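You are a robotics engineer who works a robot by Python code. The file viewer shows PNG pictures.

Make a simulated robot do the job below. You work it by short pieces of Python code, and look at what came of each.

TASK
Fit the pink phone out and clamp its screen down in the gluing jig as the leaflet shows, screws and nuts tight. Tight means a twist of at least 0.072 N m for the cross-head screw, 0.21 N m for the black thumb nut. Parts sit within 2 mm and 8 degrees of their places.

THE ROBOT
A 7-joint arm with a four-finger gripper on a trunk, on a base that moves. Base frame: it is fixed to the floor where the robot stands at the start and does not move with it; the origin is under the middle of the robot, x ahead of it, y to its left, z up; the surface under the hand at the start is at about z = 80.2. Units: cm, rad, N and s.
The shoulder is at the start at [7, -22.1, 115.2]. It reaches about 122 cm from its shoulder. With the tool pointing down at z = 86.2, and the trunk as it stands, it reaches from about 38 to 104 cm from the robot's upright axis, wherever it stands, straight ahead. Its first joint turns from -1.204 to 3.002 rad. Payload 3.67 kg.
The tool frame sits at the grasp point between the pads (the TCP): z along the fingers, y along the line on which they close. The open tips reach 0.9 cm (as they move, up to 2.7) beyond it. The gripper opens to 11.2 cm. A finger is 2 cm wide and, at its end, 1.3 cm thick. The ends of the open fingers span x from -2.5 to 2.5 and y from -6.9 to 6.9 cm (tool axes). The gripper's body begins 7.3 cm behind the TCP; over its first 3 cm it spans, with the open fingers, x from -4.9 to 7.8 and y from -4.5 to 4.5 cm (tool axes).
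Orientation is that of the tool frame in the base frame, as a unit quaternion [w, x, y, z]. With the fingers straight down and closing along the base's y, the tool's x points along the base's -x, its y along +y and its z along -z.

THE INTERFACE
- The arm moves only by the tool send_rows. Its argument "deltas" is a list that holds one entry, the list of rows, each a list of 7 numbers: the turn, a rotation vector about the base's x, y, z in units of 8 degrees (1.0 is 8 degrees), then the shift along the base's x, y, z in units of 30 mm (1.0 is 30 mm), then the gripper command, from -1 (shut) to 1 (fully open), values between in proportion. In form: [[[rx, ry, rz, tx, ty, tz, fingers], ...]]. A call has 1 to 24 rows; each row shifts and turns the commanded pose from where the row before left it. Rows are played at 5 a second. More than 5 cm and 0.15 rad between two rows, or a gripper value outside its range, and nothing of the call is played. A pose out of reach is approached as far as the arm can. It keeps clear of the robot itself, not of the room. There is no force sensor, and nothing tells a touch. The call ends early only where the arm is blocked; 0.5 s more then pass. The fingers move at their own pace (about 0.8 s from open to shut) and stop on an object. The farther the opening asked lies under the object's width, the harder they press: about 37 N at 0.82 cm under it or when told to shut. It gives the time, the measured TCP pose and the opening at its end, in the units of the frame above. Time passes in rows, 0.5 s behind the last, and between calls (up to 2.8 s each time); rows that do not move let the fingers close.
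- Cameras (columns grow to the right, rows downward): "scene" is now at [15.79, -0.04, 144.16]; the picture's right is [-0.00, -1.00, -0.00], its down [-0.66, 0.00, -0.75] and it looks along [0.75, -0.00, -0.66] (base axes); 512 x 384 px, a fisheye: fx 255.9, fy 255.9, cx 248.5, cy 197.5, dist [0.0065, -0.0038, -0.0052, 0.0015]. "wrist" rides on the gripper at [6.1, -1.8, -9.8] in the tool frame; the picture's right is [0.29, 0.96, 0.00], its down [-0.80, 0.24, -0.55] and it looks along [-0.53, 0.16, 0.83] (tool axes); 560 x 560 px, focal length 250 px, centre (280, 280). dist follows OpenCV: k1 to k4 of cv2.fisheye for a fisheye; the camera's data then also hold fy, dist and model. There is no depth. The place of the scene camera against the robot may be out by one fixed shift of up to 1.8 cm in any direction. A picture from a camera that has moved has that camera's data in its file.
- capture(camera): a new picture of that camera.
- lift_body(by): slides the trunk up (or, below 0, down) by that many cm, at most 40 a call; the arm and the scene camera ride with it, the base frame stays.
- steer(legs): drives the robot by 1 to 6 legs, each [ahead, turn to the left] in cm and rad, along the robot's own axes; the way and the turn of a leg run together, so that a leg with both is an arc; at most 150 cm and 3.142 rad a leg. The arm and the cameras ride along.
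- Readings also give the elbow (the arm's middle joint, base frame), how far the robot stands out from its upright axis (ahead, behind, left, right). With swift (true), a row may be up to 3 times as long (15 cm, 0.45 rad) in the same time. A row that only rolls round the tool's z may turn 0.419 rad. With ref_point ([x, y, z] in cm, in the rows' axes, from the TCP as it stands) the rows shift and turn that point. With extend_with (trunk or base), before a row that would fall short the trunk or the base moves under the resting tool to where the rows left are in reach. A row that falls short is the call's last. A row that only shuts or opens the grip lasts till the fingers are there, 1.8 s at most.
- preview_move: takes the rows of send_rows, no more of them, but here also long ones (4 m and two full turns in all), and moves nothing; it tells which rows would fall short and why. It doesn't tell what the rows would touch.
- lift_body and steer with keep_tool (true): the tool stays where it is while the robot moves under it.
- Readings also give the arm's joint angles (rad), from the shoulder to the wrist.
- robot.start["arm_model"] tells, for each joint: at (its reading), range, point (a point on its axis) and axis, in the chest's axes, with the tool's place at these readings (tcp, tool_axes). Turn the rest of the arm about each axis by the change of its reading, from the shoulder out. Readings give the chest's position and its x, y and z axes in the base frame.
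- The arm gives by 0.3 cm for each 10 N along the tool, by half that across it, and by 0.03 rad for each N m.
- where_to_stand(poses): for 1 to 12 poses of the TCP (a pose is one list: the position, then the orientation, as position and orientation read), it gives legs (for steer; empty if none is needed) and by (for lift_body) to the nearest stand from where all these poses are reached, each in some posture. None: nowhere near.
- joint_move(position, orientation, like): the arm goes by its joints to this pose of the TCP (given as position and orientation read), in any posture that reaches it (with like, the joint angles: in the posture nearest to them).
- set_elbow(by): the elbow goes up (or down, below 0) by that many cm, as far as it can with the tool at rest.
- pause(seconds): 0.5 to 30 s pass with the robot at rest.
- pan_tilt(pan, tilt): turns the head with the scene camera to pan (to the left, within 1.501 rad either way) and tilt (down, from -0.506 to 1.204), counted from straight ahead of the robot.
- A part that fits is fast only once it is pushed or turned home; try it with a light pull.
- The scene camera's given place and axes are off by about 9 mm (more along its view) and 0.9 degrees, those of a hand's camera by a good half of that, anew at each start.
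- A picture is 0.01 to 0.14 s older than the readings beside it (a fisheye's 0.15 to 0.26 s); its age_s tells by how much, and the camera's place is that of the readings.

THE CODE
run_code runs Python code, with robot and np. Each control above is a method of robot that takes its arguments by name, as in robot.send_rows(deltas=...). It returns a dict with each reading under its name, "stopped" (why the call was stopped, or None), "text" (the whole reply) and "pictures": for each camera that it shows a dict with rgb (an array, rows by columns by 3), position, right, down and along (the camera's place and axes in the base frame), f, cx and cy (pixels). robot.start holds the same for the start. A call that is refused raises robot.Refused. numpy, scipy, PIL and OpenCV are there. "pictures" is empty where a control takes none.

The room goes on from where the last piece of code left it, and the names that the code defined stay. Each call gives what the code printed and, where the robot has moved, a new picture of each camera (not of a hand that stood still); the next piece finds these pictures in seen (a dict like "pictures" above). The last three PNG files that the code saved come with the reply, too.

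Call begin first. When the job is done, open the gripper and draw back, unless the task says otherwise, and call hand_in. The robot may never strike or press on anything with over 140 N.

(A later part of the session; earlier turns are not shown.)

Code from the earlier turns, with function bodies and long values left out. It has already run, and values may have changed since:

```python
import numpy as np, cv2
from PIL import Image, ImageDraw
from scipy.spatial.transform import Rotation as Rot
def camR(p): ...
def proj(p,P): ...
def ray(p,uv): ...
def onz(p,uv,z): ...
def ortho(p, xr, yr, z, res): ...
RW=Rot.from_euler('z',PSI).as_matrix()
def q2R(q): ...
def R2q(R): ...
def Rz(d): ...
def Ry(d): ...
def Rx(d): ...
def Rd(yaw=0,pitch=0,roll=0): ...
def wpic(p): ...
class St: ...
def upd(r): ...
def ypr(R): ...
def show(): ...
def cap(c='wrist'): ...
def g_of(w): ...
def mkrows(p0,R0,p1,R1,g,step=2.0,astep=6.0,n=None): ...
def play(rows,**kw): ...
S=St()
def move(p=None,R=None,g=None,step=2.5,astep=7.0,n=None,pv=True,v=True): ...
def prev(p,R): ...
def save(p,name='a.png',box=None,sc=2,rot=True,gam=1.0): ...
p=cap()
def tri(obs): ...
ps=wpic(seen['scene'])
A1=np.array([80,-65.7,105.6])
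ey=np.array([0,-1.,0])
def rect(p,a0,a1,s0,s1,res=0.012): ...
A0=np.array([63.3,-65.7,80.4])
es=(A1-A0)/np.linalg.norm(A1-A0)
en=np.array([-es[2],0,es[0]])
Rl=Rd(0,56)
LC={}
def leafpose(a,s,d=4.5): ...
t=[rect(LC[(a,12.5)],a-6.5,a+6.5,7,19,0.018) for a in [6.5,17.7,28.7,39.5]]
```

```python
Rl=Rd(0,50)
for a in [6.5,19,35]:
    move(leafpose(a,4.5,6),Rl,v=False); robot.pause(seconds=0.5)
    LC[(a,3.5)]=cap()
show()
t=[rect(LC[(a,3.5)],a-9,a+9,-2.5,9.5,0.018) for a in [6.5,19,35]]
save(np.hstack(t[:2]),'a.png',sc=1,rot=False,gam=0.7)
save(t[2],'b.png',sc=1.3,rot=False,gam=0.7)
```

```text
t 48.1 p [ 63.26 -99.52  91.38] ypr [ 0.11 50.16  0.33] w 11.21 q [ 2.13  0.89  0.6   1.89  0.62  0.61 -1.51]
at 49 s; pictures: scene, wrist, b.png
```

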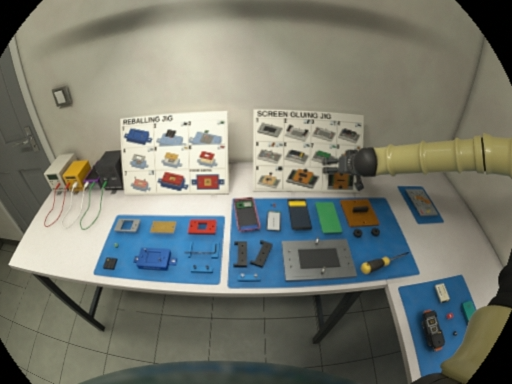

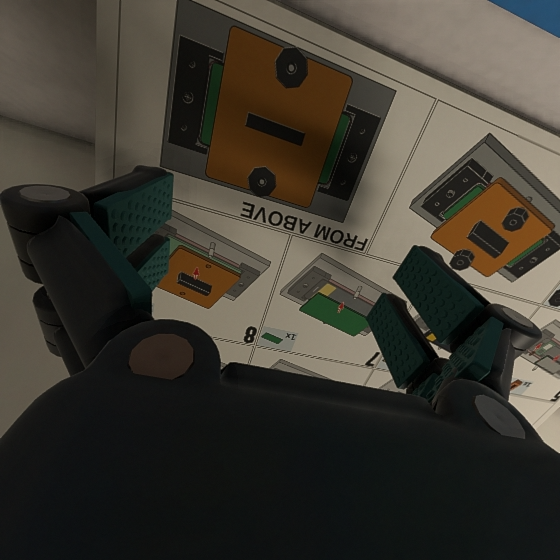

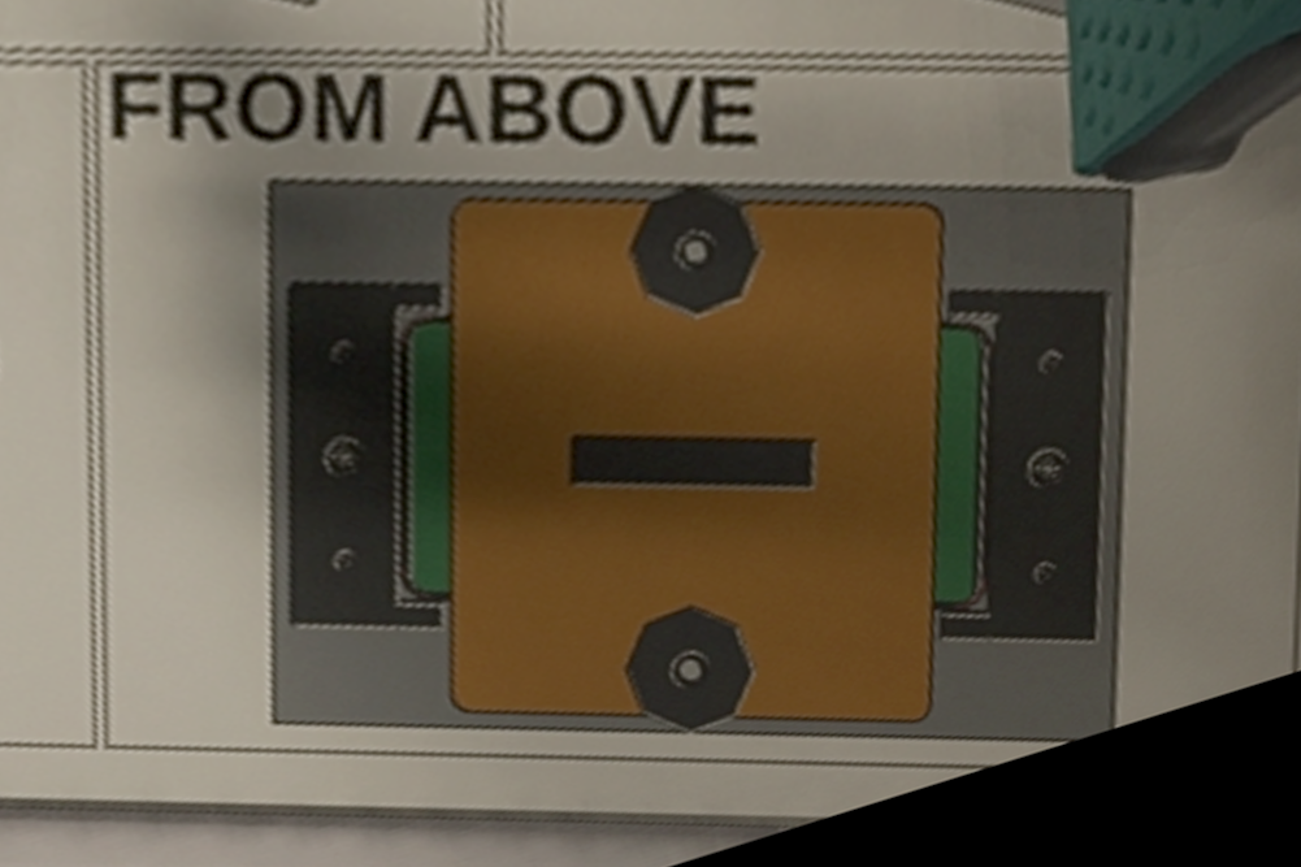

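View /workdir/runs/start0/a.png

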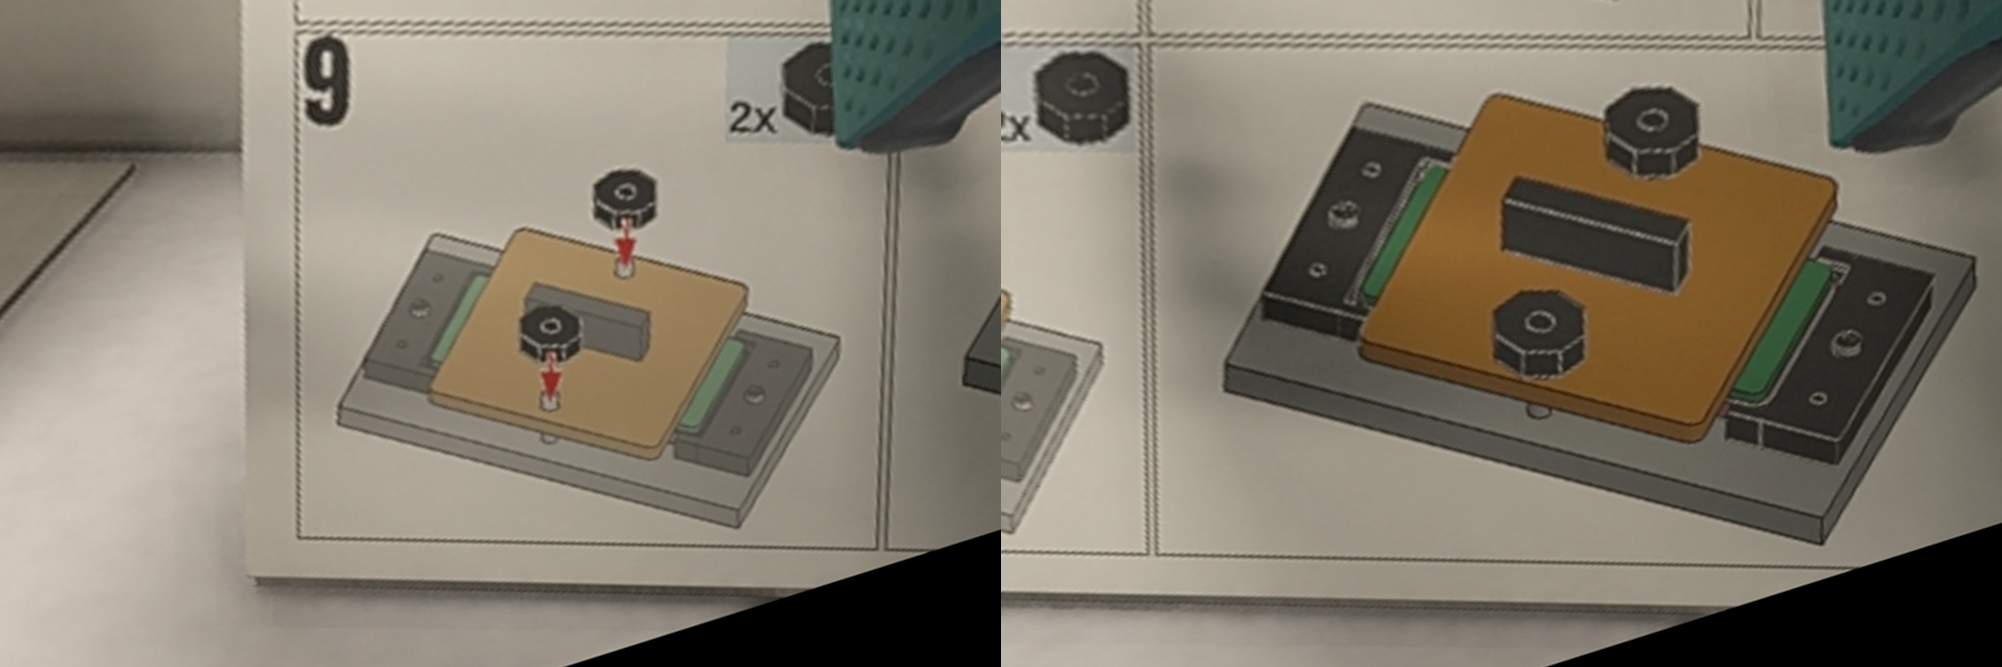

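```python
move([55,-95,99],Rd(0,35))
move([37,-85,96],Rd(0,0))
robot.pause(seconds=0.5)
p=cap(); save(p)
print({k:v for k,v in p.items() if k!='rgb'})
print(S.r['text'])
```

```text
t 50.1 p [ 54.91 -95.23  98.9 ] ypr [-0.06 35.14 -0.1 ] w 11.21 q [ 2.44  0.78  0.45  2.03  1.26  0.66 -1.85]
t 52.4 p [ 37.01 -84.89  95.98] ypr [-0.13 -0.07 -0.35] w 11.21 q [ 2.43  0.68  0.57  2.16  1.97  0.96 -2.11]
{'position': array([ 30.93680941, -86.61389221, 105.91      ]), 'right': array([-0.28554335,  0.95838442, -0.0042    ]), 'down': array([0.79964419, 0.2405875 , 0.5502    ]), 'along': array([ 0.52836027,  0.15369718, -0.835     ]), 'f': 249.8, 'cx': 280.0, 'cy': 280.0, 'age_s': 0.034, 'tp': array([ 37.00882606, -84.89290014,  95.98      ]), 'tR': array([[-0.99999655,  0.00227162, -0.00131834],
       [ 0.00227974,  0.99997827, -0.00618623],
       [ 0.00130426, -0.00618921, -0.99998   ]]), 'w': 11.21}
clock: 52.4
position: [92.16, -9.11, 95.98]
orientation: [0.001, -0.505, 0.863, -0.003]
grip_width: 11.21
joint angles: [2.428, 0.677, 0.567, 2.164, 1.974, 0.962, -2.112]
elbow: [108.8, -45.63, 144.8]
joints allow a turn about the tool's z of: [5.76, -0.873]
trunk travel left (down, up): [-60.0, 24.0]
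robot x, y, heading: [44.28, -51.77, 1.061]
stands out: [66.9, 28.0, 30.0, 62.7]
chest position: [44.7, -51.82, 115.08]
chest axes: [[0.4853, 0.8743, 0.0001], [-0.8743, 0.4853, 0.0007], [0.0005, -0.0004, 1.0]]
head pan, tilt: [0.0, 0.752]
at 53 s; pictures: scene, wrist, a.png
```

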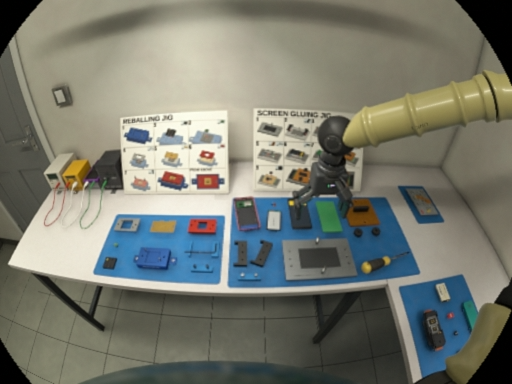

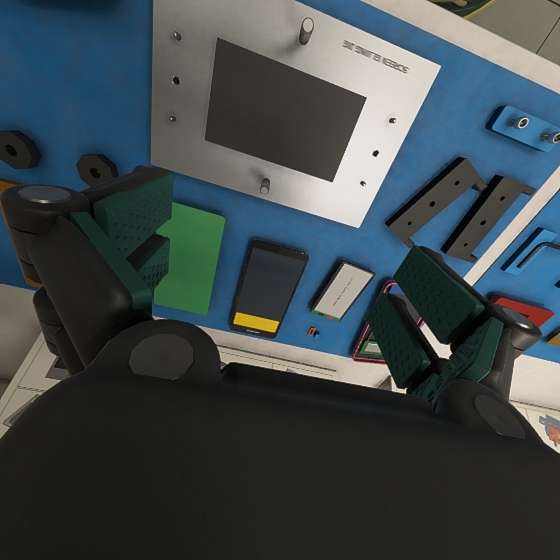

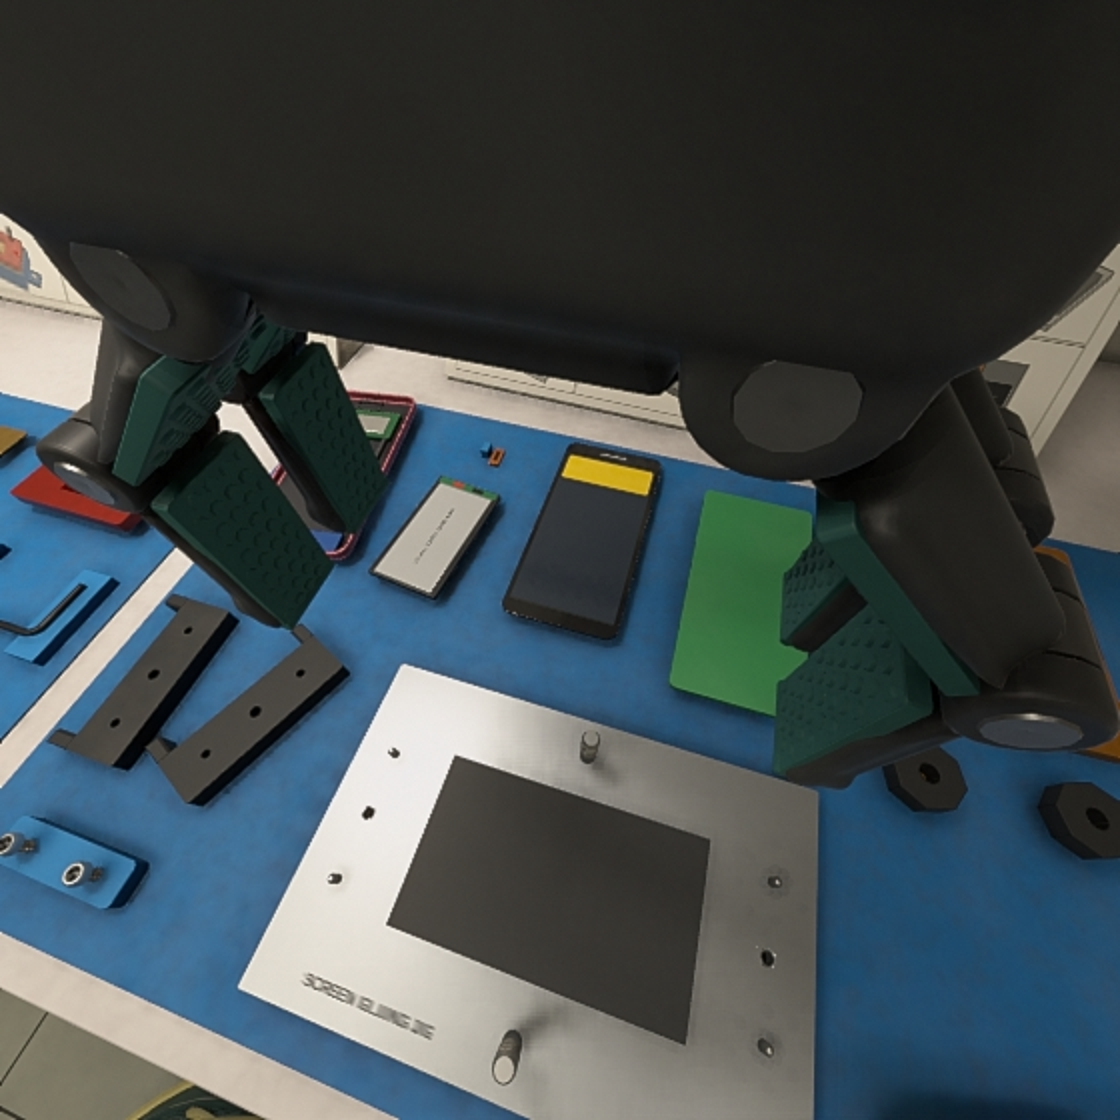

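```python
JC=np.array([33.0,-85.3,81.4])
CAL=[]
def lookpose(T,R,dist,off=(4.0,-1.2)):
    # place tool so that target T is at tool coords (off, dist)
    return np.asarray(T,float)-R@np.array([off[0],off[1],dist])
seq=[(30,0,0,8),(0,0,0,8),(0,0,0,18),(-45,0,0,14),(-45,0,0,8),(-90,0,0,8),(-90,0,0,18),(-135,0,0,14),(-135,0,0,8),(-180,0,0,8),(-180,0,0,18),(-225,0,0,12),(-265,0,0,8),(-265,0,0,16),
     (-180,18,0,11),(-180,-18,0,11),(-180,0,18,11),(-180,0,-18,11),(-90,18,0,11),(-90,-18,0,11),(0,-18,0,11),(0,18,0,11),(0,0,18,11),(0,0,-18,11)]
for yaw,pi,ro,d in seq:
    R=Rd(yaw,pi,ro); pp=lookpose(JC,R,d)
    move(pp,R,v=False,astep=8); upd(robot.pause(seconds=0.6))
    CAL.append(cap()); print((S.p-pp).round(2),Rot.from_matrix(S.R@R.T).as_rotvec(degrees=True).round(2),S.q.round(2))
save(np.vstack([np.hstack([c['rgb'][:400:2,::2] for c in CAL[i:i+6]]) for i in range(0,24,6)]),sc=1,rot=False)
```

```text
[ 0.15 -0.06  0.16] [0.42 0.24 0.17] [ 2.28  0.66  0.61  2.19  1.83  0.9  -2.5 ]
[-0.19 -0.   -0.15] [-0.08  0.31 -0.03] [ 2.32  0.63  0.54  2.16  1.87  0.86 -2.04]
[ 0.08 -0.01  0.05] [ 0.04 -0.16 -0.03] [ 2.46  0.69  0.61  2.16  2.01  1.02 -2.12]
[0.01 0.03 0.05] [0.   0.   0.07] [ 2.5   0.63  0.43  2.17  2.03  0.86 -1.41]
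[-0.07 -0.03  0.01] [0.   0.   0.07] [ 2.41  0.59  0.39  2.17  1.94  0.75 -1.35]
[-0.03  0.13  0.13] [-0.06  0.22 -0.12] [ 2.5   0.5   0.24  2.23  2.03  0.62 -0.64]
[ 0.09 -0.09 -0.17] [-0.06  0.22 -0.12] [ 2.66  0.58  0.3   2.22  2.17  0.82 -0.75]
[-0.12 -0.06  0.08] [ 0.2  -0.26  0.3 ] [ 2.68  0.38  0.14  2.31  2.3   0.56 -0.07]
[ 0.15  0.04 -0.06] [-0.23  0.03 -0.11] [ 2.56  0.3   0.1   2.3   2.24  0.41 -0.01]
[ 0.   -0.18  0.01] [-0.04  0.16  0.22] [2.58 0.17 0.08 2.35 2.45 0.3  0.65]
[ 0.09  0.04 -0.08] [-0.16 -0.04 -0.29] [2.77 0.34 0.18 2.34 2.41 0.6  0.7 ]
[-0.03 -0.07  0.09] [ 0.05 -0.25 -0.06] [2.65 0.2  0.18 2.35 2.45 0.41 1.5 ]
[-0.09  0.09 -0.15] [ 0.07 -0.22  0.19] [2.54 0.12 0.18 2.29 2.48 0.33 2.2 ]
[ 0.11 -0.1   0.15] [-0.14  0.08  0.3 ] [2.68 0.27 0.27 2.28 2.44 0.57 2.24]
[-0.19  0.02  0.11] [-0.11  0.16 -0.59] [2.36 0.67 0.54 2.11 2.23 1.1  0.85]
[0.9  0.19 0.32] [-0.29  5.1   0.23] [2.55 0.63 0.33 2.51 1.37 0.68 1.59]
[-0.02 -0.13  0.15] [ 0.37 -0.1  -0.29] [2.47 0.36 0.48 2.33 1.87 0.92 1.35]
[-0.13  0.03 -0.17] [-0.44 -0.27 -0.19] [2.53 0.99 0.35 2.33 1.94 0.76 0.85]
[0.16 0.02 0.16] [-0.07  0.44  0.16] [ 2.34  0.57  0.61  2.22  1.79  1.17 -0.31]
[0.12 0.02 0.02] [-0.25 -0.13 -0.02] [ 2.33  1.11  0.59  2.19  1.91  0.94 -0.78]
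[-0.23 -0.01 -0.01] [0.05 0.26 0.06] [ 2.03  0.74  0.89  1.92  2.07  1.32 -2.22]
[ 0.05 -0.04 -0.04] [ 0.17  0.04 -0.22] [ 2.23  0.91  0.79  2.4   1.33  1.08 -1.66]
[ 0.04  0.03 -0.11] [-0.07 -0.4   0.11] [ 2.15  1.05  0.83  2.15  1.89  0.98 -2.25]
[ 0.21 -0.04  0.15] [-0.1   0.06 -0.1 ] [ 2.19  0.55  0.77  2.13  1.76  1.26 -1.81]
at 108 s; pictures: scene, wrist, a.png
```

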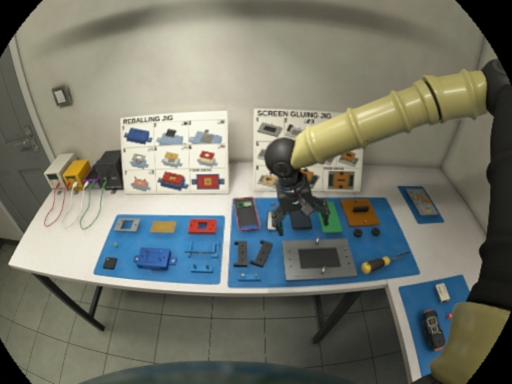

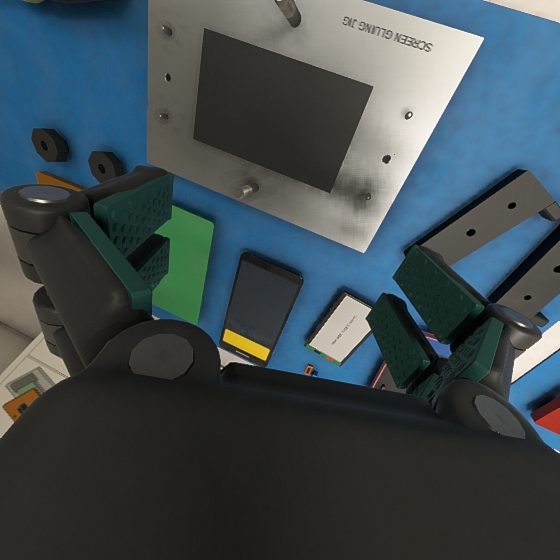

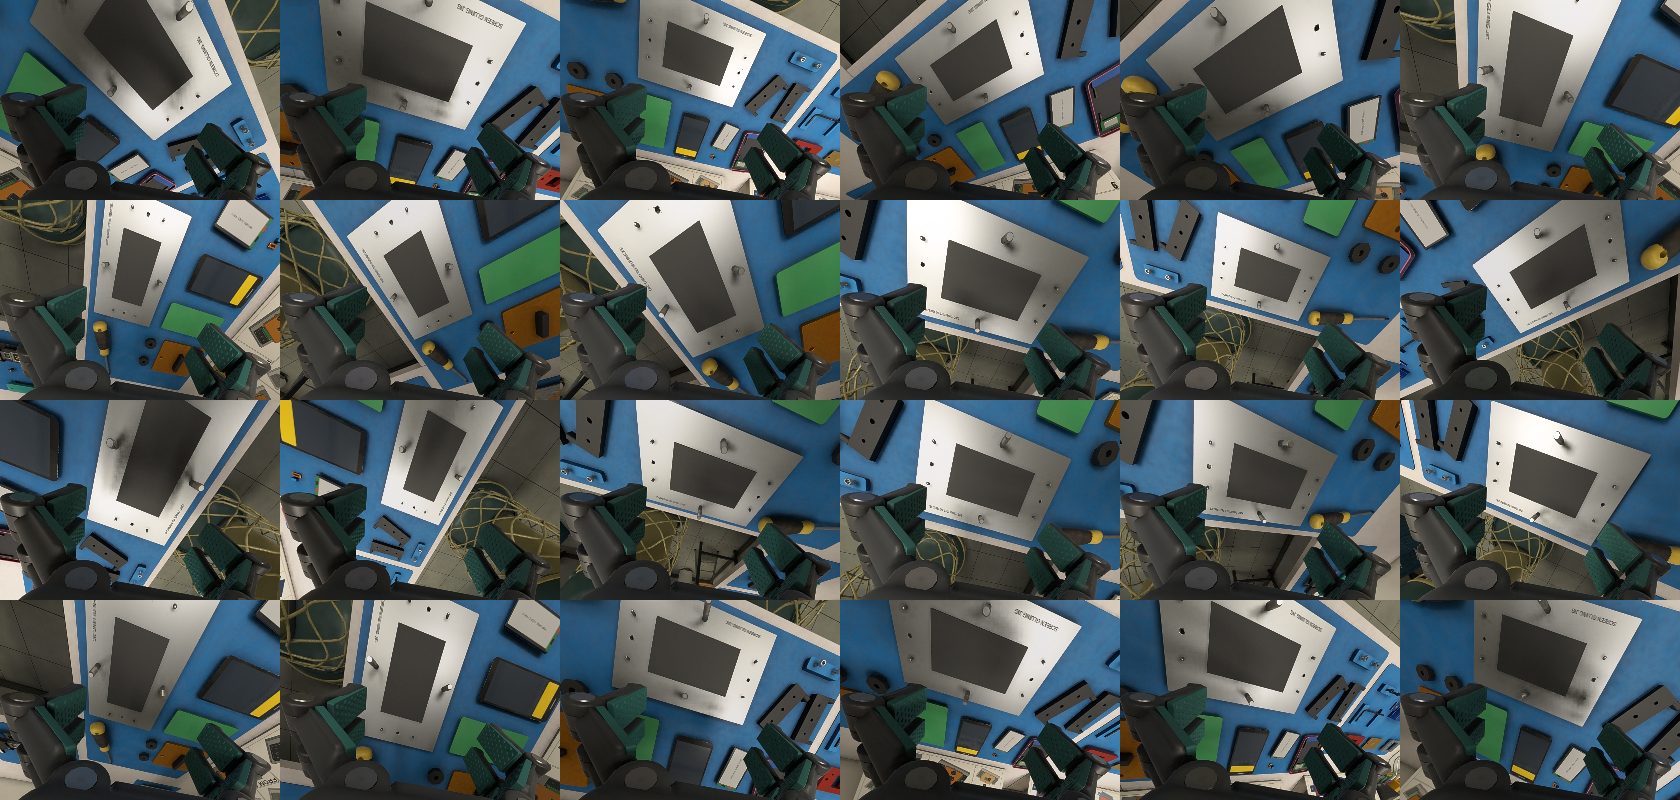

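```python
src4='''
from scipy.optimize import least_squares
from scipy.ndimage import map_coordinates, gaussian_filter
def edgepts(p,segs,rng=4,mask=None,sp=3.0,pol=None,minG=6,ch=None):
    """segs: (n,2,3) 3D segments. returns list of (seg idx, uv) of the strongest edge near each"""
    img=p['rgb'].astype(float)
    out=[]
    for i,(a,b) in enumerate(segs):
        c=(np.array([a,b])-p['position'])@p['along']
        if c.min()<1: continue
        ua,ub=proj(p,np.array([a,b])); Lp=np.linalg.norm(ub-ua)
        if Lp<2 or Lp>3000: continue
        t=(ub-ua)/Lp; nrm=np.array([-t[1],t[0]])
        n=max(2,int(Lp/sp)); base=ua+np.outer((np.arange(n)+.5)/n,ub-ua)
        ok=(base>rng+3).all(1)&(base<560-rng-3).all(1)
        base=base[ok]
        if mask is not None and len(base): base=base[~mask[base[:,1].astype(int),base[:,0].astype(int)]]
        if not len(base): continue
        o=np.arange(-rng-1,rng+1.01,0.25)
        prof=0
        for dt in (-1,0,1):
            pts=base[:,None,:]+o[None,:,None]*nrm+dt*t
            prof=prof+np.stack([map_coordinates(img[...,k],[pts[...,1]-.5,pts[...,0]-.5],order=1) for k in range(3)],-1)/3
        d=prof[:,6:]-prof[:,:-6]; oo=o[3:-3]
        if ch is not None: G=d@np.asarray(ch if np.ndim(ch)==1 else ch[i],float)
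        else: G=np.linalg.norm(d,axis=-1)/np.sqrt(3)
        for j in range(len(base)):
            k=np.argmax(G[j])
            if k<2 or k>len(oo)-3 or G[j,k]<minG: continue
            lo,hi=max(0,k-4),min(len(oo),k+5); w=np.clip(G[j,lo:hi]-0.5*G[j,k],0,None)
            out.append((i,*(base[j]+nrm*(w@oo[lo:hi])/w.sum())))
    return np.array(out).reshape(-1,3)
def edgeres(p,segs,E):
    if not len(E): return np.zeros(0)
    uv=proj(p,segs); i=E[:,0].astype(int); a=uv[i,0]; t=uv[i,1]-a; t=t/np.linalg.norm(t,axis=1)[:,None]
    return (E[:,1]-a[:,0])*-t[:,1]+(E[:,2]-a[:,1])*t[:,0]
def rectsegs(cx,cy,ang,lx,ly,z,cut=0.0):
    c=np.array([[1,1],[-1,1],[-1,-1],[1,-1]])*[lx/2,ly/2]; P=np.c_[c,np.zeros(4)]@Rz(ang).T+[cx,cy,z]
    s=np.stack([P,np.roll(P,-1,0)],1)
    d=s[:,1]-s[:,0]; d/=np.linalg.norm(d,axis=1)[:,None]
    s[:,0]+=cut*d; s[:,1]-=cut*d
    return s
def campic(p,he,dp=None):
    """camera from the tool pose and the hand-eye values he=(pos3,R3x3,f)"""
    tp,tR=p['tp'],p['tR']
    if dp is not None: tp=tp+dp[:3]; tR=Rot.from_rotvec(dp[3:6]).as_matrix()@tR
    q=dict(p); Rc=tR@he[1]; q['position']=tp+tR@he[0]; q['right'],q['down'],q['along']=Rc.T; q['f']=he[2]; q['tp']=tp; q['tR']=tR
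    return q
def overlay(p,segs=(),pts=(),name='a.png',box=None,sc=3,gam=0.8,E=None,ret=False,col=(255,0,0)):
    a=(255*(p['rgb']/255.)**gam).astype(np.uint8); box=box or (0,0,a.shape[1],a.shape[0]); box=tuple(int(b) for b in box)
    im=Image.fromarray(a).crop(box); im=im.resize((int(im.width*sc),int(im.height*sc)),Image.BICUBIC); d=ImageDraw.Draw(im)
    T=lambda u:((u[0]-box[0])*sc-.5,(u[1]-box[1])*sc-.5)
    for s in segs:
        if ((np.asarray(s)-p['position'])@p['along']).min()<0.5: continue
        d.line([T(u) for u in proj(p,np.asarray(s))],fill=col,width=1)
    for P in pts:
        x,y=T(proj(p,np.asarray(P))); d.line([(x-5,y),(x+5,y)],fill=(0,255,0)); d.line([(x,y-5),(x,y+5)],fill=(0,255,0))
    if E is not None:
        for e in E:
            x,y=T(e[1:]); d.ellipse([x-1,y-1,x+1,y+1],fill=(255,255,0))
    if ret: return np.array(im)
    im.save(name)
'''
open('h4.py','w').write(src4); exec(src4)
st=np.stack([c['rgb'] for c in CAL]).astype(float)
mx=np.percentile(st.max(-1),92,axis=0); sd=st.std(0).mean(-1)
MOPEN=cv2.dilate(cv2.morphologyEx((sd<19).astype(np.uint8),cv2.MORPH_CLOSE,np.ones((15,15))),np.ones((9,9)))>0
MOPEN[:160]=False; MOPEN[370:]=True
# nominal hand-eye
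hp=np.array([c['tR'].T@(c['position']-c['tp']) for c in CAL]); hR=Rot.from_matrix([c['tR'].T@camR(c).T for c in CAL])
print(hp.mean(0),hp.std(0),(hR*hR.mean().inv()).as_rotvec(degrees=True).std(0),hR.mean().as_matrix())
HE0=(hp.mean(0),hR.mean().as_matrix(),249.8)
c=CAL[2]
print([onz(p,uv,81.4).round(2) for uv in [(217,37.5),(366,97.5),(333,182),(205,140),(440,65),(358,228),(151,164)]])
save(np.hstack([CAL[2]['rgb'],np.where(MOPEN[...,None],255-CAL[2]['rgb'],CAL[2]['rgb'])]),sc=1,rot=False)
```

```text
[ 6.08149304 -1.84925745 -9.82189794] [0.08359286 0.12053266 0.06824016] [0.09032583 0.0807126  0.06567038] [[ 2.87928297e-01 -7.96956381e-01 -5.30997007e-01]
 [ 9.57651966e-01  2.39663604e-01  1.59574650e-01]
 [ 8.66212733e-05 -5.54456385e-01  8.32212779e-01]]
[array([ 27.79, -92.38,  81.4 ]), array([ 27.89, -80.52,  81.4 ]), array([ 34.53, -80.49,  81.4 ]), array([ 34.5 , -92.38,  81.4 ]), array([ 24.53, -76.14,  81.4 ]), array([ 37.97, -76.23,  81.4 ]), array([ 37.79, -96.81,  81.4 ])]
at 108 s; pictures: a.png
```

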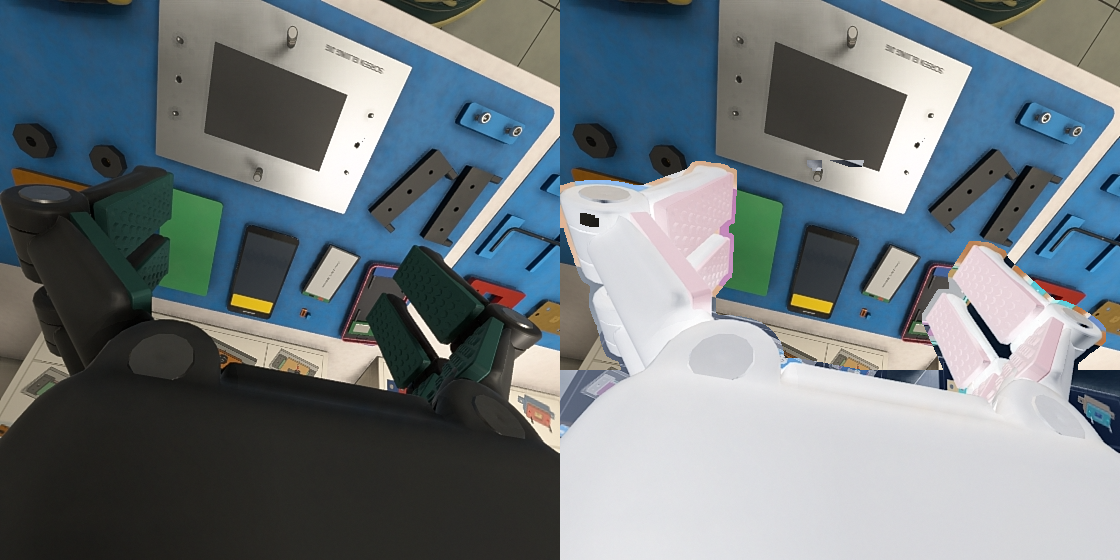

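```python
MOPEN[150:200,220:330]=False
MOPEN=cv2.dilate(MOPEN.astype(np.uint8),np.ones((5,5)))>0
def fromcam(c):
    q=dict(c); Rc=Rot.from_matrix(camR(c).T).as_matrix(); q['tR']=Rc@HE0[1].T; q['tp']=c['position']-q['tR']@HE0[0]; q['rp']=c['tp']; q['rR']=c['tR']; return q
CAL2=[fromcam(c) for c in CAL]
def jigsegs(m):
    return np.concatenate([rectsegs(m[0],m[1],m[2],m[3],m[4],m[5],0.3),rectsegs(m[6],m[7],m[2],m[8],m[9],m[10],0.3)])
m0=np.array([31.2,-86.45,0,6.7,11.9,81.4,31.2,-86.45,13.4,20.6,81.35])
DP=np.zeros((24,6))
# per picture alignment on the pad (dark inside)
def padE(p,m,rng): 
    s=jigsegs(m)[:4]; 
    return edgepts(p,s,rng,MOPEN,ch=[.33,.33,.33])
for i,c in enumerate(CAL2):
    for rng in (22,8,3):
        p=campic(c,HE0,DP[i]); E=padE(p,m0,rng)
        f=lambda x: np.r_[edgeres(campic(c,HE0,x),jigsegs(m0),E),x[:3]/0.5,x[3:]/0.005]
        DP[i]=least_squares(f,DP[i],loss='soft_l1').x
    print(i,len(E),DP[i].round(3),np.std(f(DP[i])[:-6]).round(2))
save(np.hstack([overlay(campic(CAL2[i],HE0,DP[i]),jigsegs(m0),ret=True,box=(0,0,560,330),sc=1.5) for i in (1,9)]),sc=1,rot=False)
```

```text
0 174 [-0.101  0.189  0.042  0.004 -0.002  0.004] 0.21
1 210 [-0.075  0.057 -0.015  0.002  0.001  0.006] 0.23
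2 134 [-0.106 -0.029 -0.129  0.001  0.     0.008] 0.15
3 151 [-0.283 -0.255 -0.078 -0.001  0.001  0.008] 0.15
4 190 [-0.289 -0.166 -0.068 -0.003  0.001  0.007] 0.19
5 193 [-0.603 -0.151 -0.075 -0.007 -0.     0.006] 0.16
6 129 [-0.768 -0.175 -0.121 -0.001  0.001  0.007] 0.13
7 141 [-1.036 -0.056 -0.056 -0.002 -0.     0.007] 0.13
8 184 [-1.044  0.097 -0.06  -0.006 -0.002  0.007] 0.14
9 179 [-0.905  0.333  0.007 -0.002 -0.002  0.007] 0.15
10 119 [-0.918  0.186 -0.049 -0.     0.     0.006] 0.13
11 160 [-0.845  0.671  0.025  0.001 -0.001  0.007] 0.14
12 180 [-0.541  0.551 -0.025  0.003 -0.002  0.009] 0.21
13 147 [-0.42   0.693 -0.158  0.002 -0.     0.007] 0.14
14 151 [-1.052e+00  3.020e-01  2.800e-02 -1.000e-03 -9.000e-03  7.000e-03] 0.15
15 159 [-0.993  0.291 -0.094 -0.002  0.002  0.007] 0.18
16 147 [-0.925  0.423 -0.207 -0.003 -0.     0.006] 0.1
17 158 [-0.921  0.393 -0.089  0.002 -0.     0.008] 0.09
18 159 [-0.634 -0.24   0.107 -0.007  0.     0.008] 0.1
19 166 [-0.563 -0.315 -0.142  0.001 -0.     0.006] 0.11
20 172 [-0.262  0.061 -0.067  0.001 -0.016  0.009] 0.18
21 184 [ 0.057  0.064 -0.023  0.001  0.011  0.009] 0.15
22 184 [-0.068 -0.127 -0.05   0.009 -0.     0.006] 0.11
23 170 [-0.073  0.182 -0.138 -0.003 -0.     0.01 ] 0.13
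at 108 s; pictures: a.png
```

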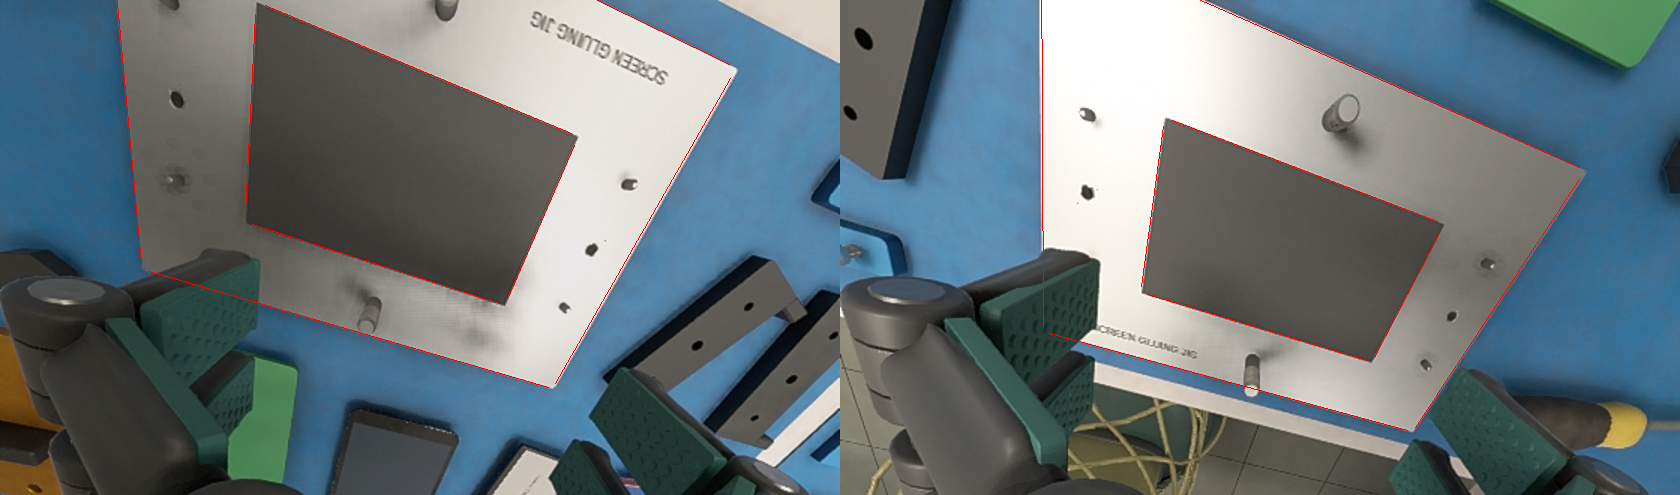

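```python
ES=[edgepts(campic(c,HE0,DP[i]),jigsegs(m0),3.5,MOPEN) for i,c in enumerate(CAL2)]
def mkhe(x): return (HE0[0]+x[:3],HE0[1]@Rot.from_rotvec(x[3:6]).as_matrix(),HE0[2]+x[6])
from scipy.sparse import lil_matrix
def bundle(C,sp,sr,x0=None):
    n=len(C)
    def f(x):
        he=mkhe(x[:7]); m=x[7:18]; s=jigsegs(m); out=[]
        for i,c in enumerate(C):
            d=x[18+6*i:24+6*i]
            out.append(edgeres(campic(c,he,d),s,ES[i])/0.5); out.append(np.r_[d[:3]/sp,d[3:]/sr])
        return np.concatenate(out)
    if x0 is None: x0=np.r_[np.zeros(7),m0,DP.ravel()]
    N=len(f(x0)); J=lil_matrix((N,len(x0)),dtype=int); J[:,:18]=1; k=0
    for i in range(n):
        l=len(ES[i])+6; J[k:k+l,18+6*i:24+6*i]=1; k+=l
    from scipy.optimize._numdiff import approx_derivative
    r=least_squares(f,x0,jac=lambda x:approx_derivative(f,x,method='2-point',abs_step=1e-6,sparsity=J.tocsr()).toarray(),loss='soft_l1',x_scale='jac',max_nfev=30)
    d=r.x[18:].reshape(-1,6)
    cov=np.linalg.inv(r.jac.T@r.jac)
    print('he',r.x[:7].round(4),'sd',np.sqrt(np.diag(cov))[:7].round(4)); print('m',r.x[7:18].round(3)); print('pose sd',d.std(0).round(4),'cost',r.cost,N)
    return r.x
xa=bundle(CAL2,0.06,0.0012)
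xb=bundle(CAL,0.06,0.0012,xa)
print(np.c_[xa[18:].reshape(-1,6)[:,:3],xb[18:].reshape(-1,6)[:,:3]].round(2))
```

```text
he [-0.3442 -0.2068 -0.3201 -0.004  -0.001   0.003   0.1601] sd [0.0215 0.0201 0.1383 0.0004 0.0012 0.0018 0.152 ]
m [ 31.698 -86.634  -0.643   6.81   12.024  81.523  31.698 -86.625  13.637
  21.054  81.397]
pose sd [0.0599 0.0638 0.0546 0.0007 0.0004 0.0008] cost 221.3378344133872 9481
he [-0.3744 -0.2023 -0.2294 -0.0038 -0.0015  0.0037  0.0849] sd [0.0218 0.02   0.1417 0.0005 0.0012 0.0017 0.1543]
m [ 31.746 -86.697  -0.687   6.772  11.957  81.555  31.746 -86.687  13.561
  20.937  81.43 ]
pose sd [0.0608 0.0622 0.0588 0.001  0.0005 0.0011] cost 229.37370380533383 9481
[[-0.02 -0.04  0.06 -0.13 -0.04 -0.05]
 [ 0.    0.02  0.03  0.06 -0.04  0.12]
 [-0.05 -0.08 -0.01 -0.02 -0.01  0.01]
 [-0.01 -0.05  0.02 -0.02 -0.08  0.08]
 [ 0.01  0.02 -0.02  0.03  0.06  0.02]
 [ 0.06  0.02 -0.05  0.07 -0.16 -0.08]
 [-0.13  0.08 -0.01 -0.03 -0.02 -0.08]
 [-0.09 -0.02  0.01  0.06 -0.01  0.05]
 [-0.1   0.06 -0.05  0.03 -0.08  0.03]
 [ 0.08 -0.    0.03  0.02  0.03  0.04]
 [ 0.08 -0.1   0.04  0.06  0.03  0.09]
 [-0.07  0.1   0.07 -0.1   0.02 -0.  ]
 [-0.08 -0.03 -0.02 -0.01 -0.02  0.03]
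 [ 0.03  0.07 -0.09 -0.09  0.04 -0.05]
 [-0.02 -0.05 -0.07 -0.01  0.09 -0.  ]
 [-0.04 -0.02  0.05  0.03  0.04 -0.05]
 [ 0.07  0.06 -0.04  0.07  0.08 -0.09]
 [ 0.03  0.14 -0.08  0.02 -0.    0.02]
 [ 0.03 -0.1   0.1  -0.01 -0.11  0.  ]
 [ 0.07 -0.04  0.07 -0.09 -0.02  0.01]
 [-0.03 -0.    0.    0.02  0.09 -0.05]
 [ 0.06  0.03 -0.07  0.02 -0.05 -0.05]
 [-0.01 -0.08  0.1  -0.03  0.05  0.08]
 [ 0.04  0.05 -0.03 -0.13  0.03 -0.09]]
at 108 s; pictures: none, as the robot has not moved
```

```python
tg=[lookpose(JC,Rd(y,p_,r_),d) for y,p_,r_,d in seq]; tR=[Rd(y,p_,r_) for y,p_,r_,d in seq]
cm=[tg[0]]; cR=[tR[0]]
for i in range(1,24):
    cm.append(cm[-1]+tg[i]-CAL[i-1]['tp']); cR.append(tR[i]@CAL[i-1]['tR'].T@cR[-1])
cm=np.array(cm)
tr=np.array([c['tp'] for c in CAL])+xb[18:].reshape(-1,6)[:,:3]
trR=[Rot.from_rotvec(xb[18:].reshape(-1,6)[i,3:]).as_matrix()@CAL[i]['tR'] for i in range(24)]
av=(np.array([c['tp'] for c in CAL])+np.array([c['tp'] for c in CAL2]))/2
for i in range(24): print(i,(tr[i]-cm[i]).round(2),(av[i]-cm[i]).round(2),(tr[i]-tg[i]).round(2),Rot.from_matrix(trR[i]@cR[i].T).as_rotvec(degrees=True).round(2))
```

```text
0 [ 0.02 -0.1   0.11] [ 0.08 -0.02  0.09] [ 0.02 -0.1   0.11] [0.4  0.23 0.05]
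1 [ 0.02 -0.1   0.13] [-0.03 -0.05  0.04] [-0.14 -0.04 -0.03] [0.38 0.28 0.14]
2 [ 0.02 -0.08  0.07] [0.01 0.   0.1 ] [ 0.06 -0.02  0.06] [0.39 0.13 0.12]
3 [ 0.02 -0.12  0.19] [ 0.02 -0.03  0.15] [-0.01 -0.05  0.13] [ 0.4  -0.2   0.14]
4 [ 0.01 -0.    0.14] [-0.03 -0.01  0.13] [-0.04  0.04  0.03] [ 0.43 -0.21  0.21]
5 [ 0.01 -0.1   0.17] [-0.08  0.    0.23] [ 0.04 -0.03  0.05] [ 0.08 -0.27  0.03]
6 [-0.   -0.06 -0.  ] [ 0.03 -0.05  0.06] [ 0.06 -0.12 -0.25] [-0.   -0.01 -0.06]
7 [-0.03 -0.11  0.21] [-0.03 -0.05  0.19] [-0.06 -0.07  0.13] [ 0.19 -0.28  0.31]
8 [ 0.09 -0.13  0.13] [ 0.1  -0.09  0.13] [ 0.18 -0.04 -0.03] [ 0.04 -0.24  0.25]
9 [ 0.09 -0.2   0.15] [ 0.01 -0.17  0.1 ] [ 0.03 -0.15  0.05] [-0.27 -0.02  0.42]
10 [ 0.21 -0.15  0.12] [ 0.1  -0.1   0.07] [0.14 0.07 0.01] [-0.37 -0.07  0.15]
11 [ 0.02 -0.24  0.12] [ 0.09 -0.25  0.08] [-0.13 -0.05  0.09] [-0.3   0.04  0.14]
12 [ 0.03 -0.19  0.  ] [ 0.05 -0.12 -0.01] [-0.1   0.07 -0.12] [-0.17 -0.09  0.27]
13 [ 0.06 -0.23  0.07] [ 0.07 -0.26  0.16] [ 0.02 -0.05  0.1 ] [-0.21  0.02  0.47]
14 [-0.05 -0.16  0.23] [-0.06 -0.13  0.27] [-0.2   0.11  0.11] [ 0.06 -0.18  0.08]
15 [ 0.9  -0.03  0.51] [0.87 0.   0.51] [0.94 0.22 0.27] [-0.21  4.96  0.24]
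16 [ 0.91 -0.11  0.61] [ 0.82 -0.14  0.68] [ 0.05 -0.05  0.06] [ 0.29  4.7  -1.55]
17 [ 0.74 -0.16  0.56] [ 0.68 -0.2   0.58] [-0.11  0.03 -0.15] [-0.14  4.5   1.43]
18 [ 0.87 -0.25  0.7 ] [ 0.85 -0.11  0.65] [ 0.15 -0.09  0.17] [-4.58  0.17  0.11]
19 [ 0.91 -0.14  0.73] [ 0.9  -0.09  0.69] [ 0.03 -0.01  0.04] [-4.89 -0.07  0.16]
20 [ 0.79 -0.04  0.67] [ 0.79 -0.04  0.68] [-0.21  0.09 -0.05] [ 0.12 -4.72  0.24]
21 [ 0.83 -0.23  0.63] [ 0.78 -0.18  0.69] [ 0.06 -0.1  -0.09] [ 0.11 -4.57  0.14]
22 [ 0.82 -0.1   0.64] [ 0.83 -0.06  0.55] [ 0.01  0.07 -0.04] [ 0.17 -4.83 -1.36]
23 [ 0.92 -0.15  0.62] [ 0.96 -0.16  0.68] [ 0.07 -0.    0.06] [ 0.04 -4.61  1.64]
at 108 s; pictures: none, as the robot has not moved
```

```python
src5='''
LOG=[]
def send(rows,**kw):
    """rows in robot units; keeps the commanded pose"""
    for i in range(0,len(rows),24):
        rr=rows[i:i+24]
        r=upd(robot.send_rows(deltas=[rr],**kw))
        for w in rr:
            S.cp=S.cp+RW.T@np.array(w[3:6])*3; S.cR=Rot.from_rotvec(RW.T@np.array(w[:3])*8,degrees=True).as_matrix()@S.cR
        LOG.append((S.r['clock'],S.cp.copy(),S.cR.copy(),S.p.copy(),S.R.copy(),S.w,S.q.copy()))
        txt=r['text']
        if r.get('stopped') or 'short' in txt or 'blocked' in txt:
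            print(txt); raise RuntimeError('stopped/short')
    return r
def dev(): return S.p-S.cp, Rot.from_matrix(S.R@S.cR.T).as_rotvec(degrees=True)
def show():
    d,a=dev()
    print('t',S.r['clock'],'cmd',S.cp.round(2),ypr(S.cR).round(1),'dev',d.round(2),a.round(2),'w',S.w,'q',S.q.round(2))
def move(p=None,R=None,g=None,step=2.5,astep=7.5,n=None,v=True,hold=0):
    p=S.cp if p is None else np.asarray(p,float); R=S.cR if R is None else R
    if g is not None: S.g=g
    rows=mkrows(S.cp,S.cR,p,R,S.g,step,astep,n)+[[0,0,0,0,0,0,S.g]]*hold
    send(rows)
    if v: show()
def rel(d,**kw): move(S.cp+np.asarray(d,float),**kw)
def goto(p,yaw,pitch=0,roll=0,step=2.5,astep=7.5,v=True,hold=1):
    """turns by the yaw count kept in S.yaw, so that the wrist goes the right way round"""
    p=np.asarray(p,float); y0=S.yaw; e=ypr(S.cR); y0=y0+((e[0]-y0+180)%360-180)
    n=max(1,int(np.ceil(np.linalg.norm(p-S.cp)/step)),int(np.ceil((abs(yaw-y0)+abs(pitch-e[1])+abs(roll-e[2]))/astep)))
    rows=[]; pp,RR=S.cp,S.cR
    for k in range(1,n+1):
        t=k/n; p1=S.cp+(p-S.cp)*t; R1=Rd(y0+(yaw-y0)*t,e[1]+(pitch-e[1])*t,e[2]+(roll-e[2])*t)
        rows+=mkrows(pp,RR,p1,R1,S.g,n=1); pp,RR=p1,R1
    S.yaw=yaw
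    send(rows+[[0,0,0,0,0,0,S.g]]*hold)
    if v: show()
def grip(w=None,g=None,n=2,v=True):
    S.g=g_of(w) if g is None else g
    send([[0,0,0,0,0,0,S.g]]*n)
    if v: show()
PICS=[]
def cap(c='wrist'):
    p=wpic(robot.capture(camera=c)['pictures'][c]); p['w']=S.w; p['t']=S.r['clock']
    if c=='wrist':
        Rc=Rot.from_matrix(camR(p).T).as_matrix(); R2=Rc@HE0[1].T; p2=p['position']-R2@HE0[0]
        p['cp']=S.cp.copy(); p['cR']=S.cR.copy(); p['mp']=(S.p+p2)/2; p['mR']=Rot.from_matrix([S.R,R2,R2]).mean().as_matrix()
        p['tp']=p['mp']; p['tR']=p['mR']; p=campic(p,HE)
    p['id']=len(PICS); PICS.append(p)
    return p
'''
open('h5.py','w').write(src5); exec(src5)
HE=mkhe((xa[:7]+xb[:7])/2)
S.cp=tr[23].copy(); S.cR=trR[23].copy(); S.yaw=0
SV={}
def survey(name,T,yaws,d=7,off=(3.0,-0.8)):
    for y in yaws:
        goto(lookpose(T,Rd(y),d,off),y,hold=2); SV.setdefault(name,[]).append(cap())
survey('stops',(32,-66,81),[0,-90,-180])
survey('screws',(25,-66.5,81.5),[-180,-90,0],d=5)
save(np.hstack([c['rgb'][:380] for c in SV['stops']]),'a.png',sc=1,rot=False)
save(np.hstack([c['rgb'][:380] for c in SV['screws']]),'b.png',sc=1,rot=False)
```

```text
t 110.5 cmd [ 35.  -65.2  88. ] [ 0. -0. -0.] dev [-0.15 -0.03 -0.11] [-0.12 -0.2  -0.29] w 11.21 q [ 2.04  0.44  0.93  2.11  1.75  1.   -1.65]
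t 113.7 cmd [ 32.8 -69.   88. ] [-90.  -0.   0.] dev [ 0.12 -0.01  0.03] [ 0.11  0.03 -0.09] w 11.21 q [ 2.17  0.44  0.78  2.19  1.79  0.88 -0.11]
t 116.7 cmd [ 29.  -66.8  88. ] [180.  -0.   0.] dev [ 0.01 -0.2  -0.06] [ 0.2  -0.12 -0.23] w 11.21 q [2.3  0.26 0.66 2.26 1.88 0.67 1.51]
t 117.8 cmd [ 22.  -67.3  86.5] [-180.   -0.    0.] dev [-0.02 -0.24 -0.02] [ 0.24 -0.27 -0.03] w 11.21 q [2.34 0.19 0.62 2.4  1.72 0.56 1.75]
t 120.8 cmd [ 25.8 -69.5  86.5] [-90.  -0.   0.] dev [-0.05 -0.01 -0.08] [ 0.03 -0.11 -0.09] w 11.21 q [2.24 0.36 0.69 2.34 1.7  0.74 0.08]
t 123.7 cmd [ 28.  -65.7  86.5] [ 0. -0.  0.] dev [ 0.11 -0.11  0.  ] [-0.16 -0.04  0.03] w 11.21 q [ 2.13  0.37  0.82  2.26  1.71  0.87 -1.5 ]
at 124 s; pictures: scene, wrist, a.png, b.png
```

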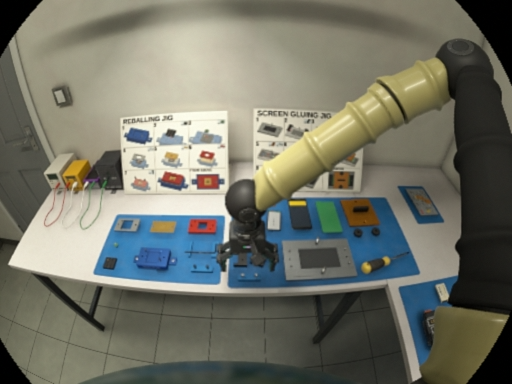

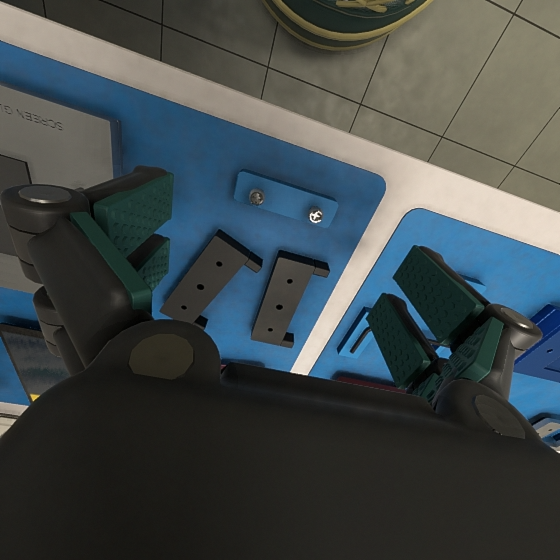

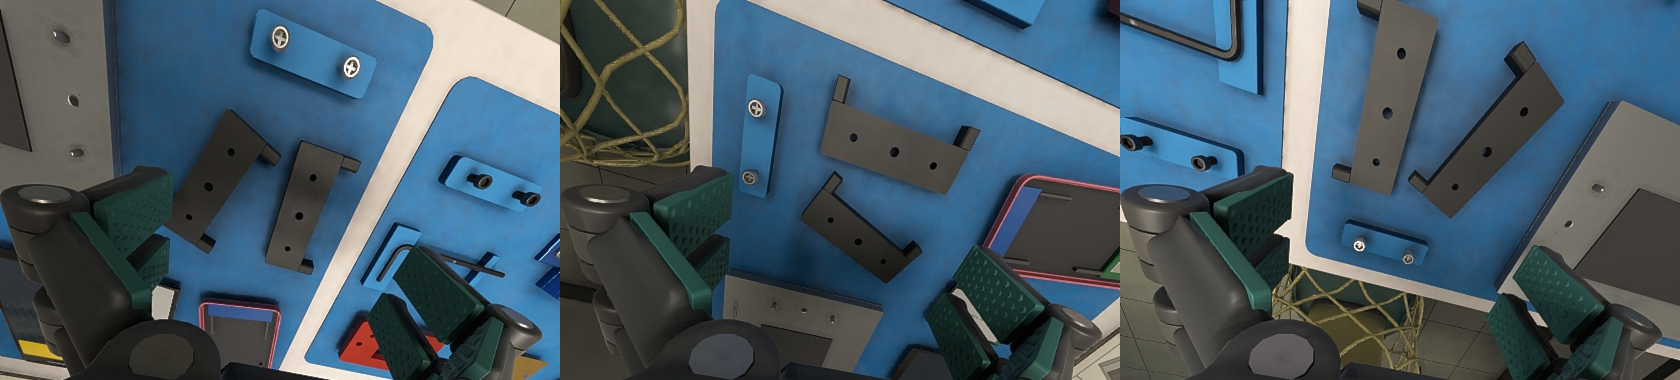

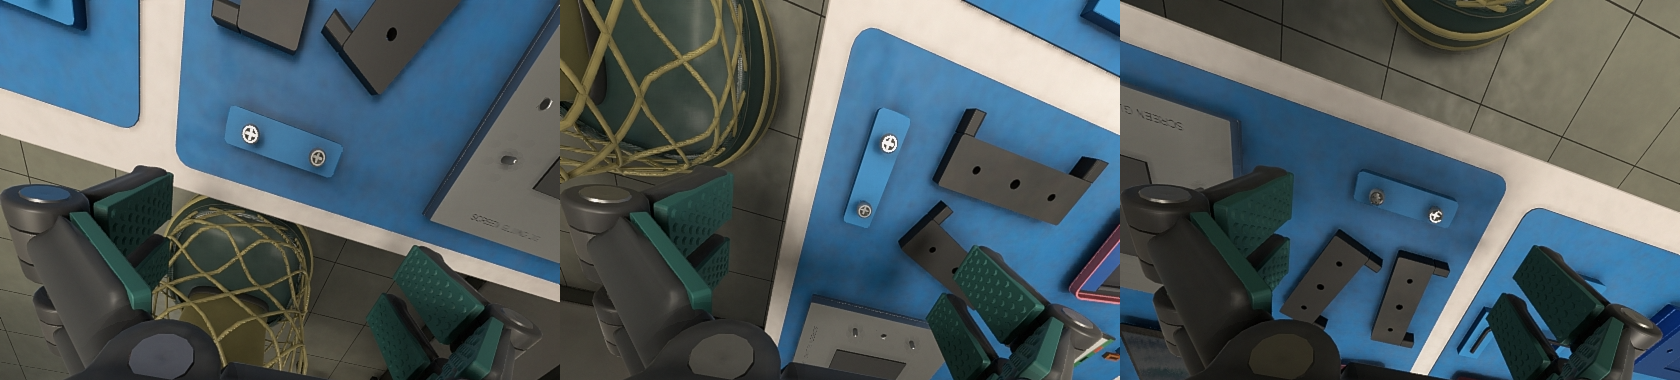

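```python
goto([40,-66,91],0)
survey('phone',(50,-64.5,81),[0,-90,-180],d=9)
survey('batt',(51,-74,81),[-180,-90,0],d=7)
survey('screen',(50,-83,81),[0,-90,-180],d=9)
save(np.hstack([c['rgb'][:380] for c in SV['phone']]),'a.png',sc=1,rot=False)
save(np.hstack([c['rgb'][:380] for c in SV['batt']]),'b.png',sc=1,rot=False)
save(np.hstack([c['rgb'][:380] for c in SV['screen']]),'c.png',sc=1,rot=False)
```

```text
t 125.3 cmd [ 40. -66.  91.] [ 0. -0.  0.] dev [-0.14 -0.08 -0.02] [-0.1   0.06 -0.13] w 11.21 q [ 2.11  0.42  0.88  2.01  1.89  1.   -1.82]
t 127.1 cmd [ 53.  -63.7  90. ] [ 0. -0.  0.] dev [-0.14  0.04  0.16] [-0.16 -0.04 -0.13] w 11.21 q [ 2.    0.33  0.92  1.66  1.98  1.08 -2.04]
t 130.3 cmd [ 50.8 -67.5  90. ] [-90.  -0.   0.] dev [-0.14  0.09 -0.02] [0.19 0.17 0.02] w 11.21 q [ 2.16  0.27  0.68  1.75  2.17  0.88 -0.58]
t 133.1 cmd [ 47.  -65.3  90. ] [180.  -0.   0.] dev [-0.08 -0.11 -0.11] [-0.   -0.   -0.39] w 11.21 q [2.31 0.06 0.48 1.83 2.48 0.66 0.85]
t 134.5 cmd [ 48.  -74.8  88. ] [-180.   -0.    0.] dev [ 0.    0.02 -0.08] [ 0.21  0.14 -0.29] w 11.21 q [2.3  0.19 0.4  1.86 2.4  0.64 0.78]
t 137.4 cmd [ 51.8 -77.   88. ] [-90.  -0.   0.] dev [-0.   -0.04  0.  ] [-0.14  0.08 -0.23] w 11.21 q [ 2.13  0.44  0.66  1.77  2.06  0.91 -0.64]
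t 140.4 cmd [ 54.  -73.2  88. ] [ 0. -0.  0.] dev [-0.15  0.01 -0.12] [ 0.16  0.04 -0.29] w 11.21 q [ 1.98  0.48  0.9   1.7   1.91  1.08 -2.12]
t 141.8 cmd [ 53.  -82.2  90. ] [ 0. -0. -0.] dev [-0.08 -0.02 -0.11] [ 0.26 -0.02 -0.29] w 11.21 q [ 2.04  0.63  0.85  1.76  1.9   1.1  -2.22]
t 145.0 cmd [ 50.8 -86.   90. ] [-90.  -0.   0.] dev [-0.09 -0.15 -0.14] [ 0.14 -0.08 -0.12] w 11.21 q [ 2.18  0.61  0.64  1.82  2.    0.97 -0.73]
t 148.4 cmd [ 47.  -83.8  90. ] [180.  -0.   0.] dev [ 0.03 -0.11  0.  ] [0.16 0.04 0.13] w 11.21 q [2.34 0.39 0.38 1.92 2.26 0.72 0.75]
at 148 s; pictures: scene, wrist, a.png, b.png, c.png
```

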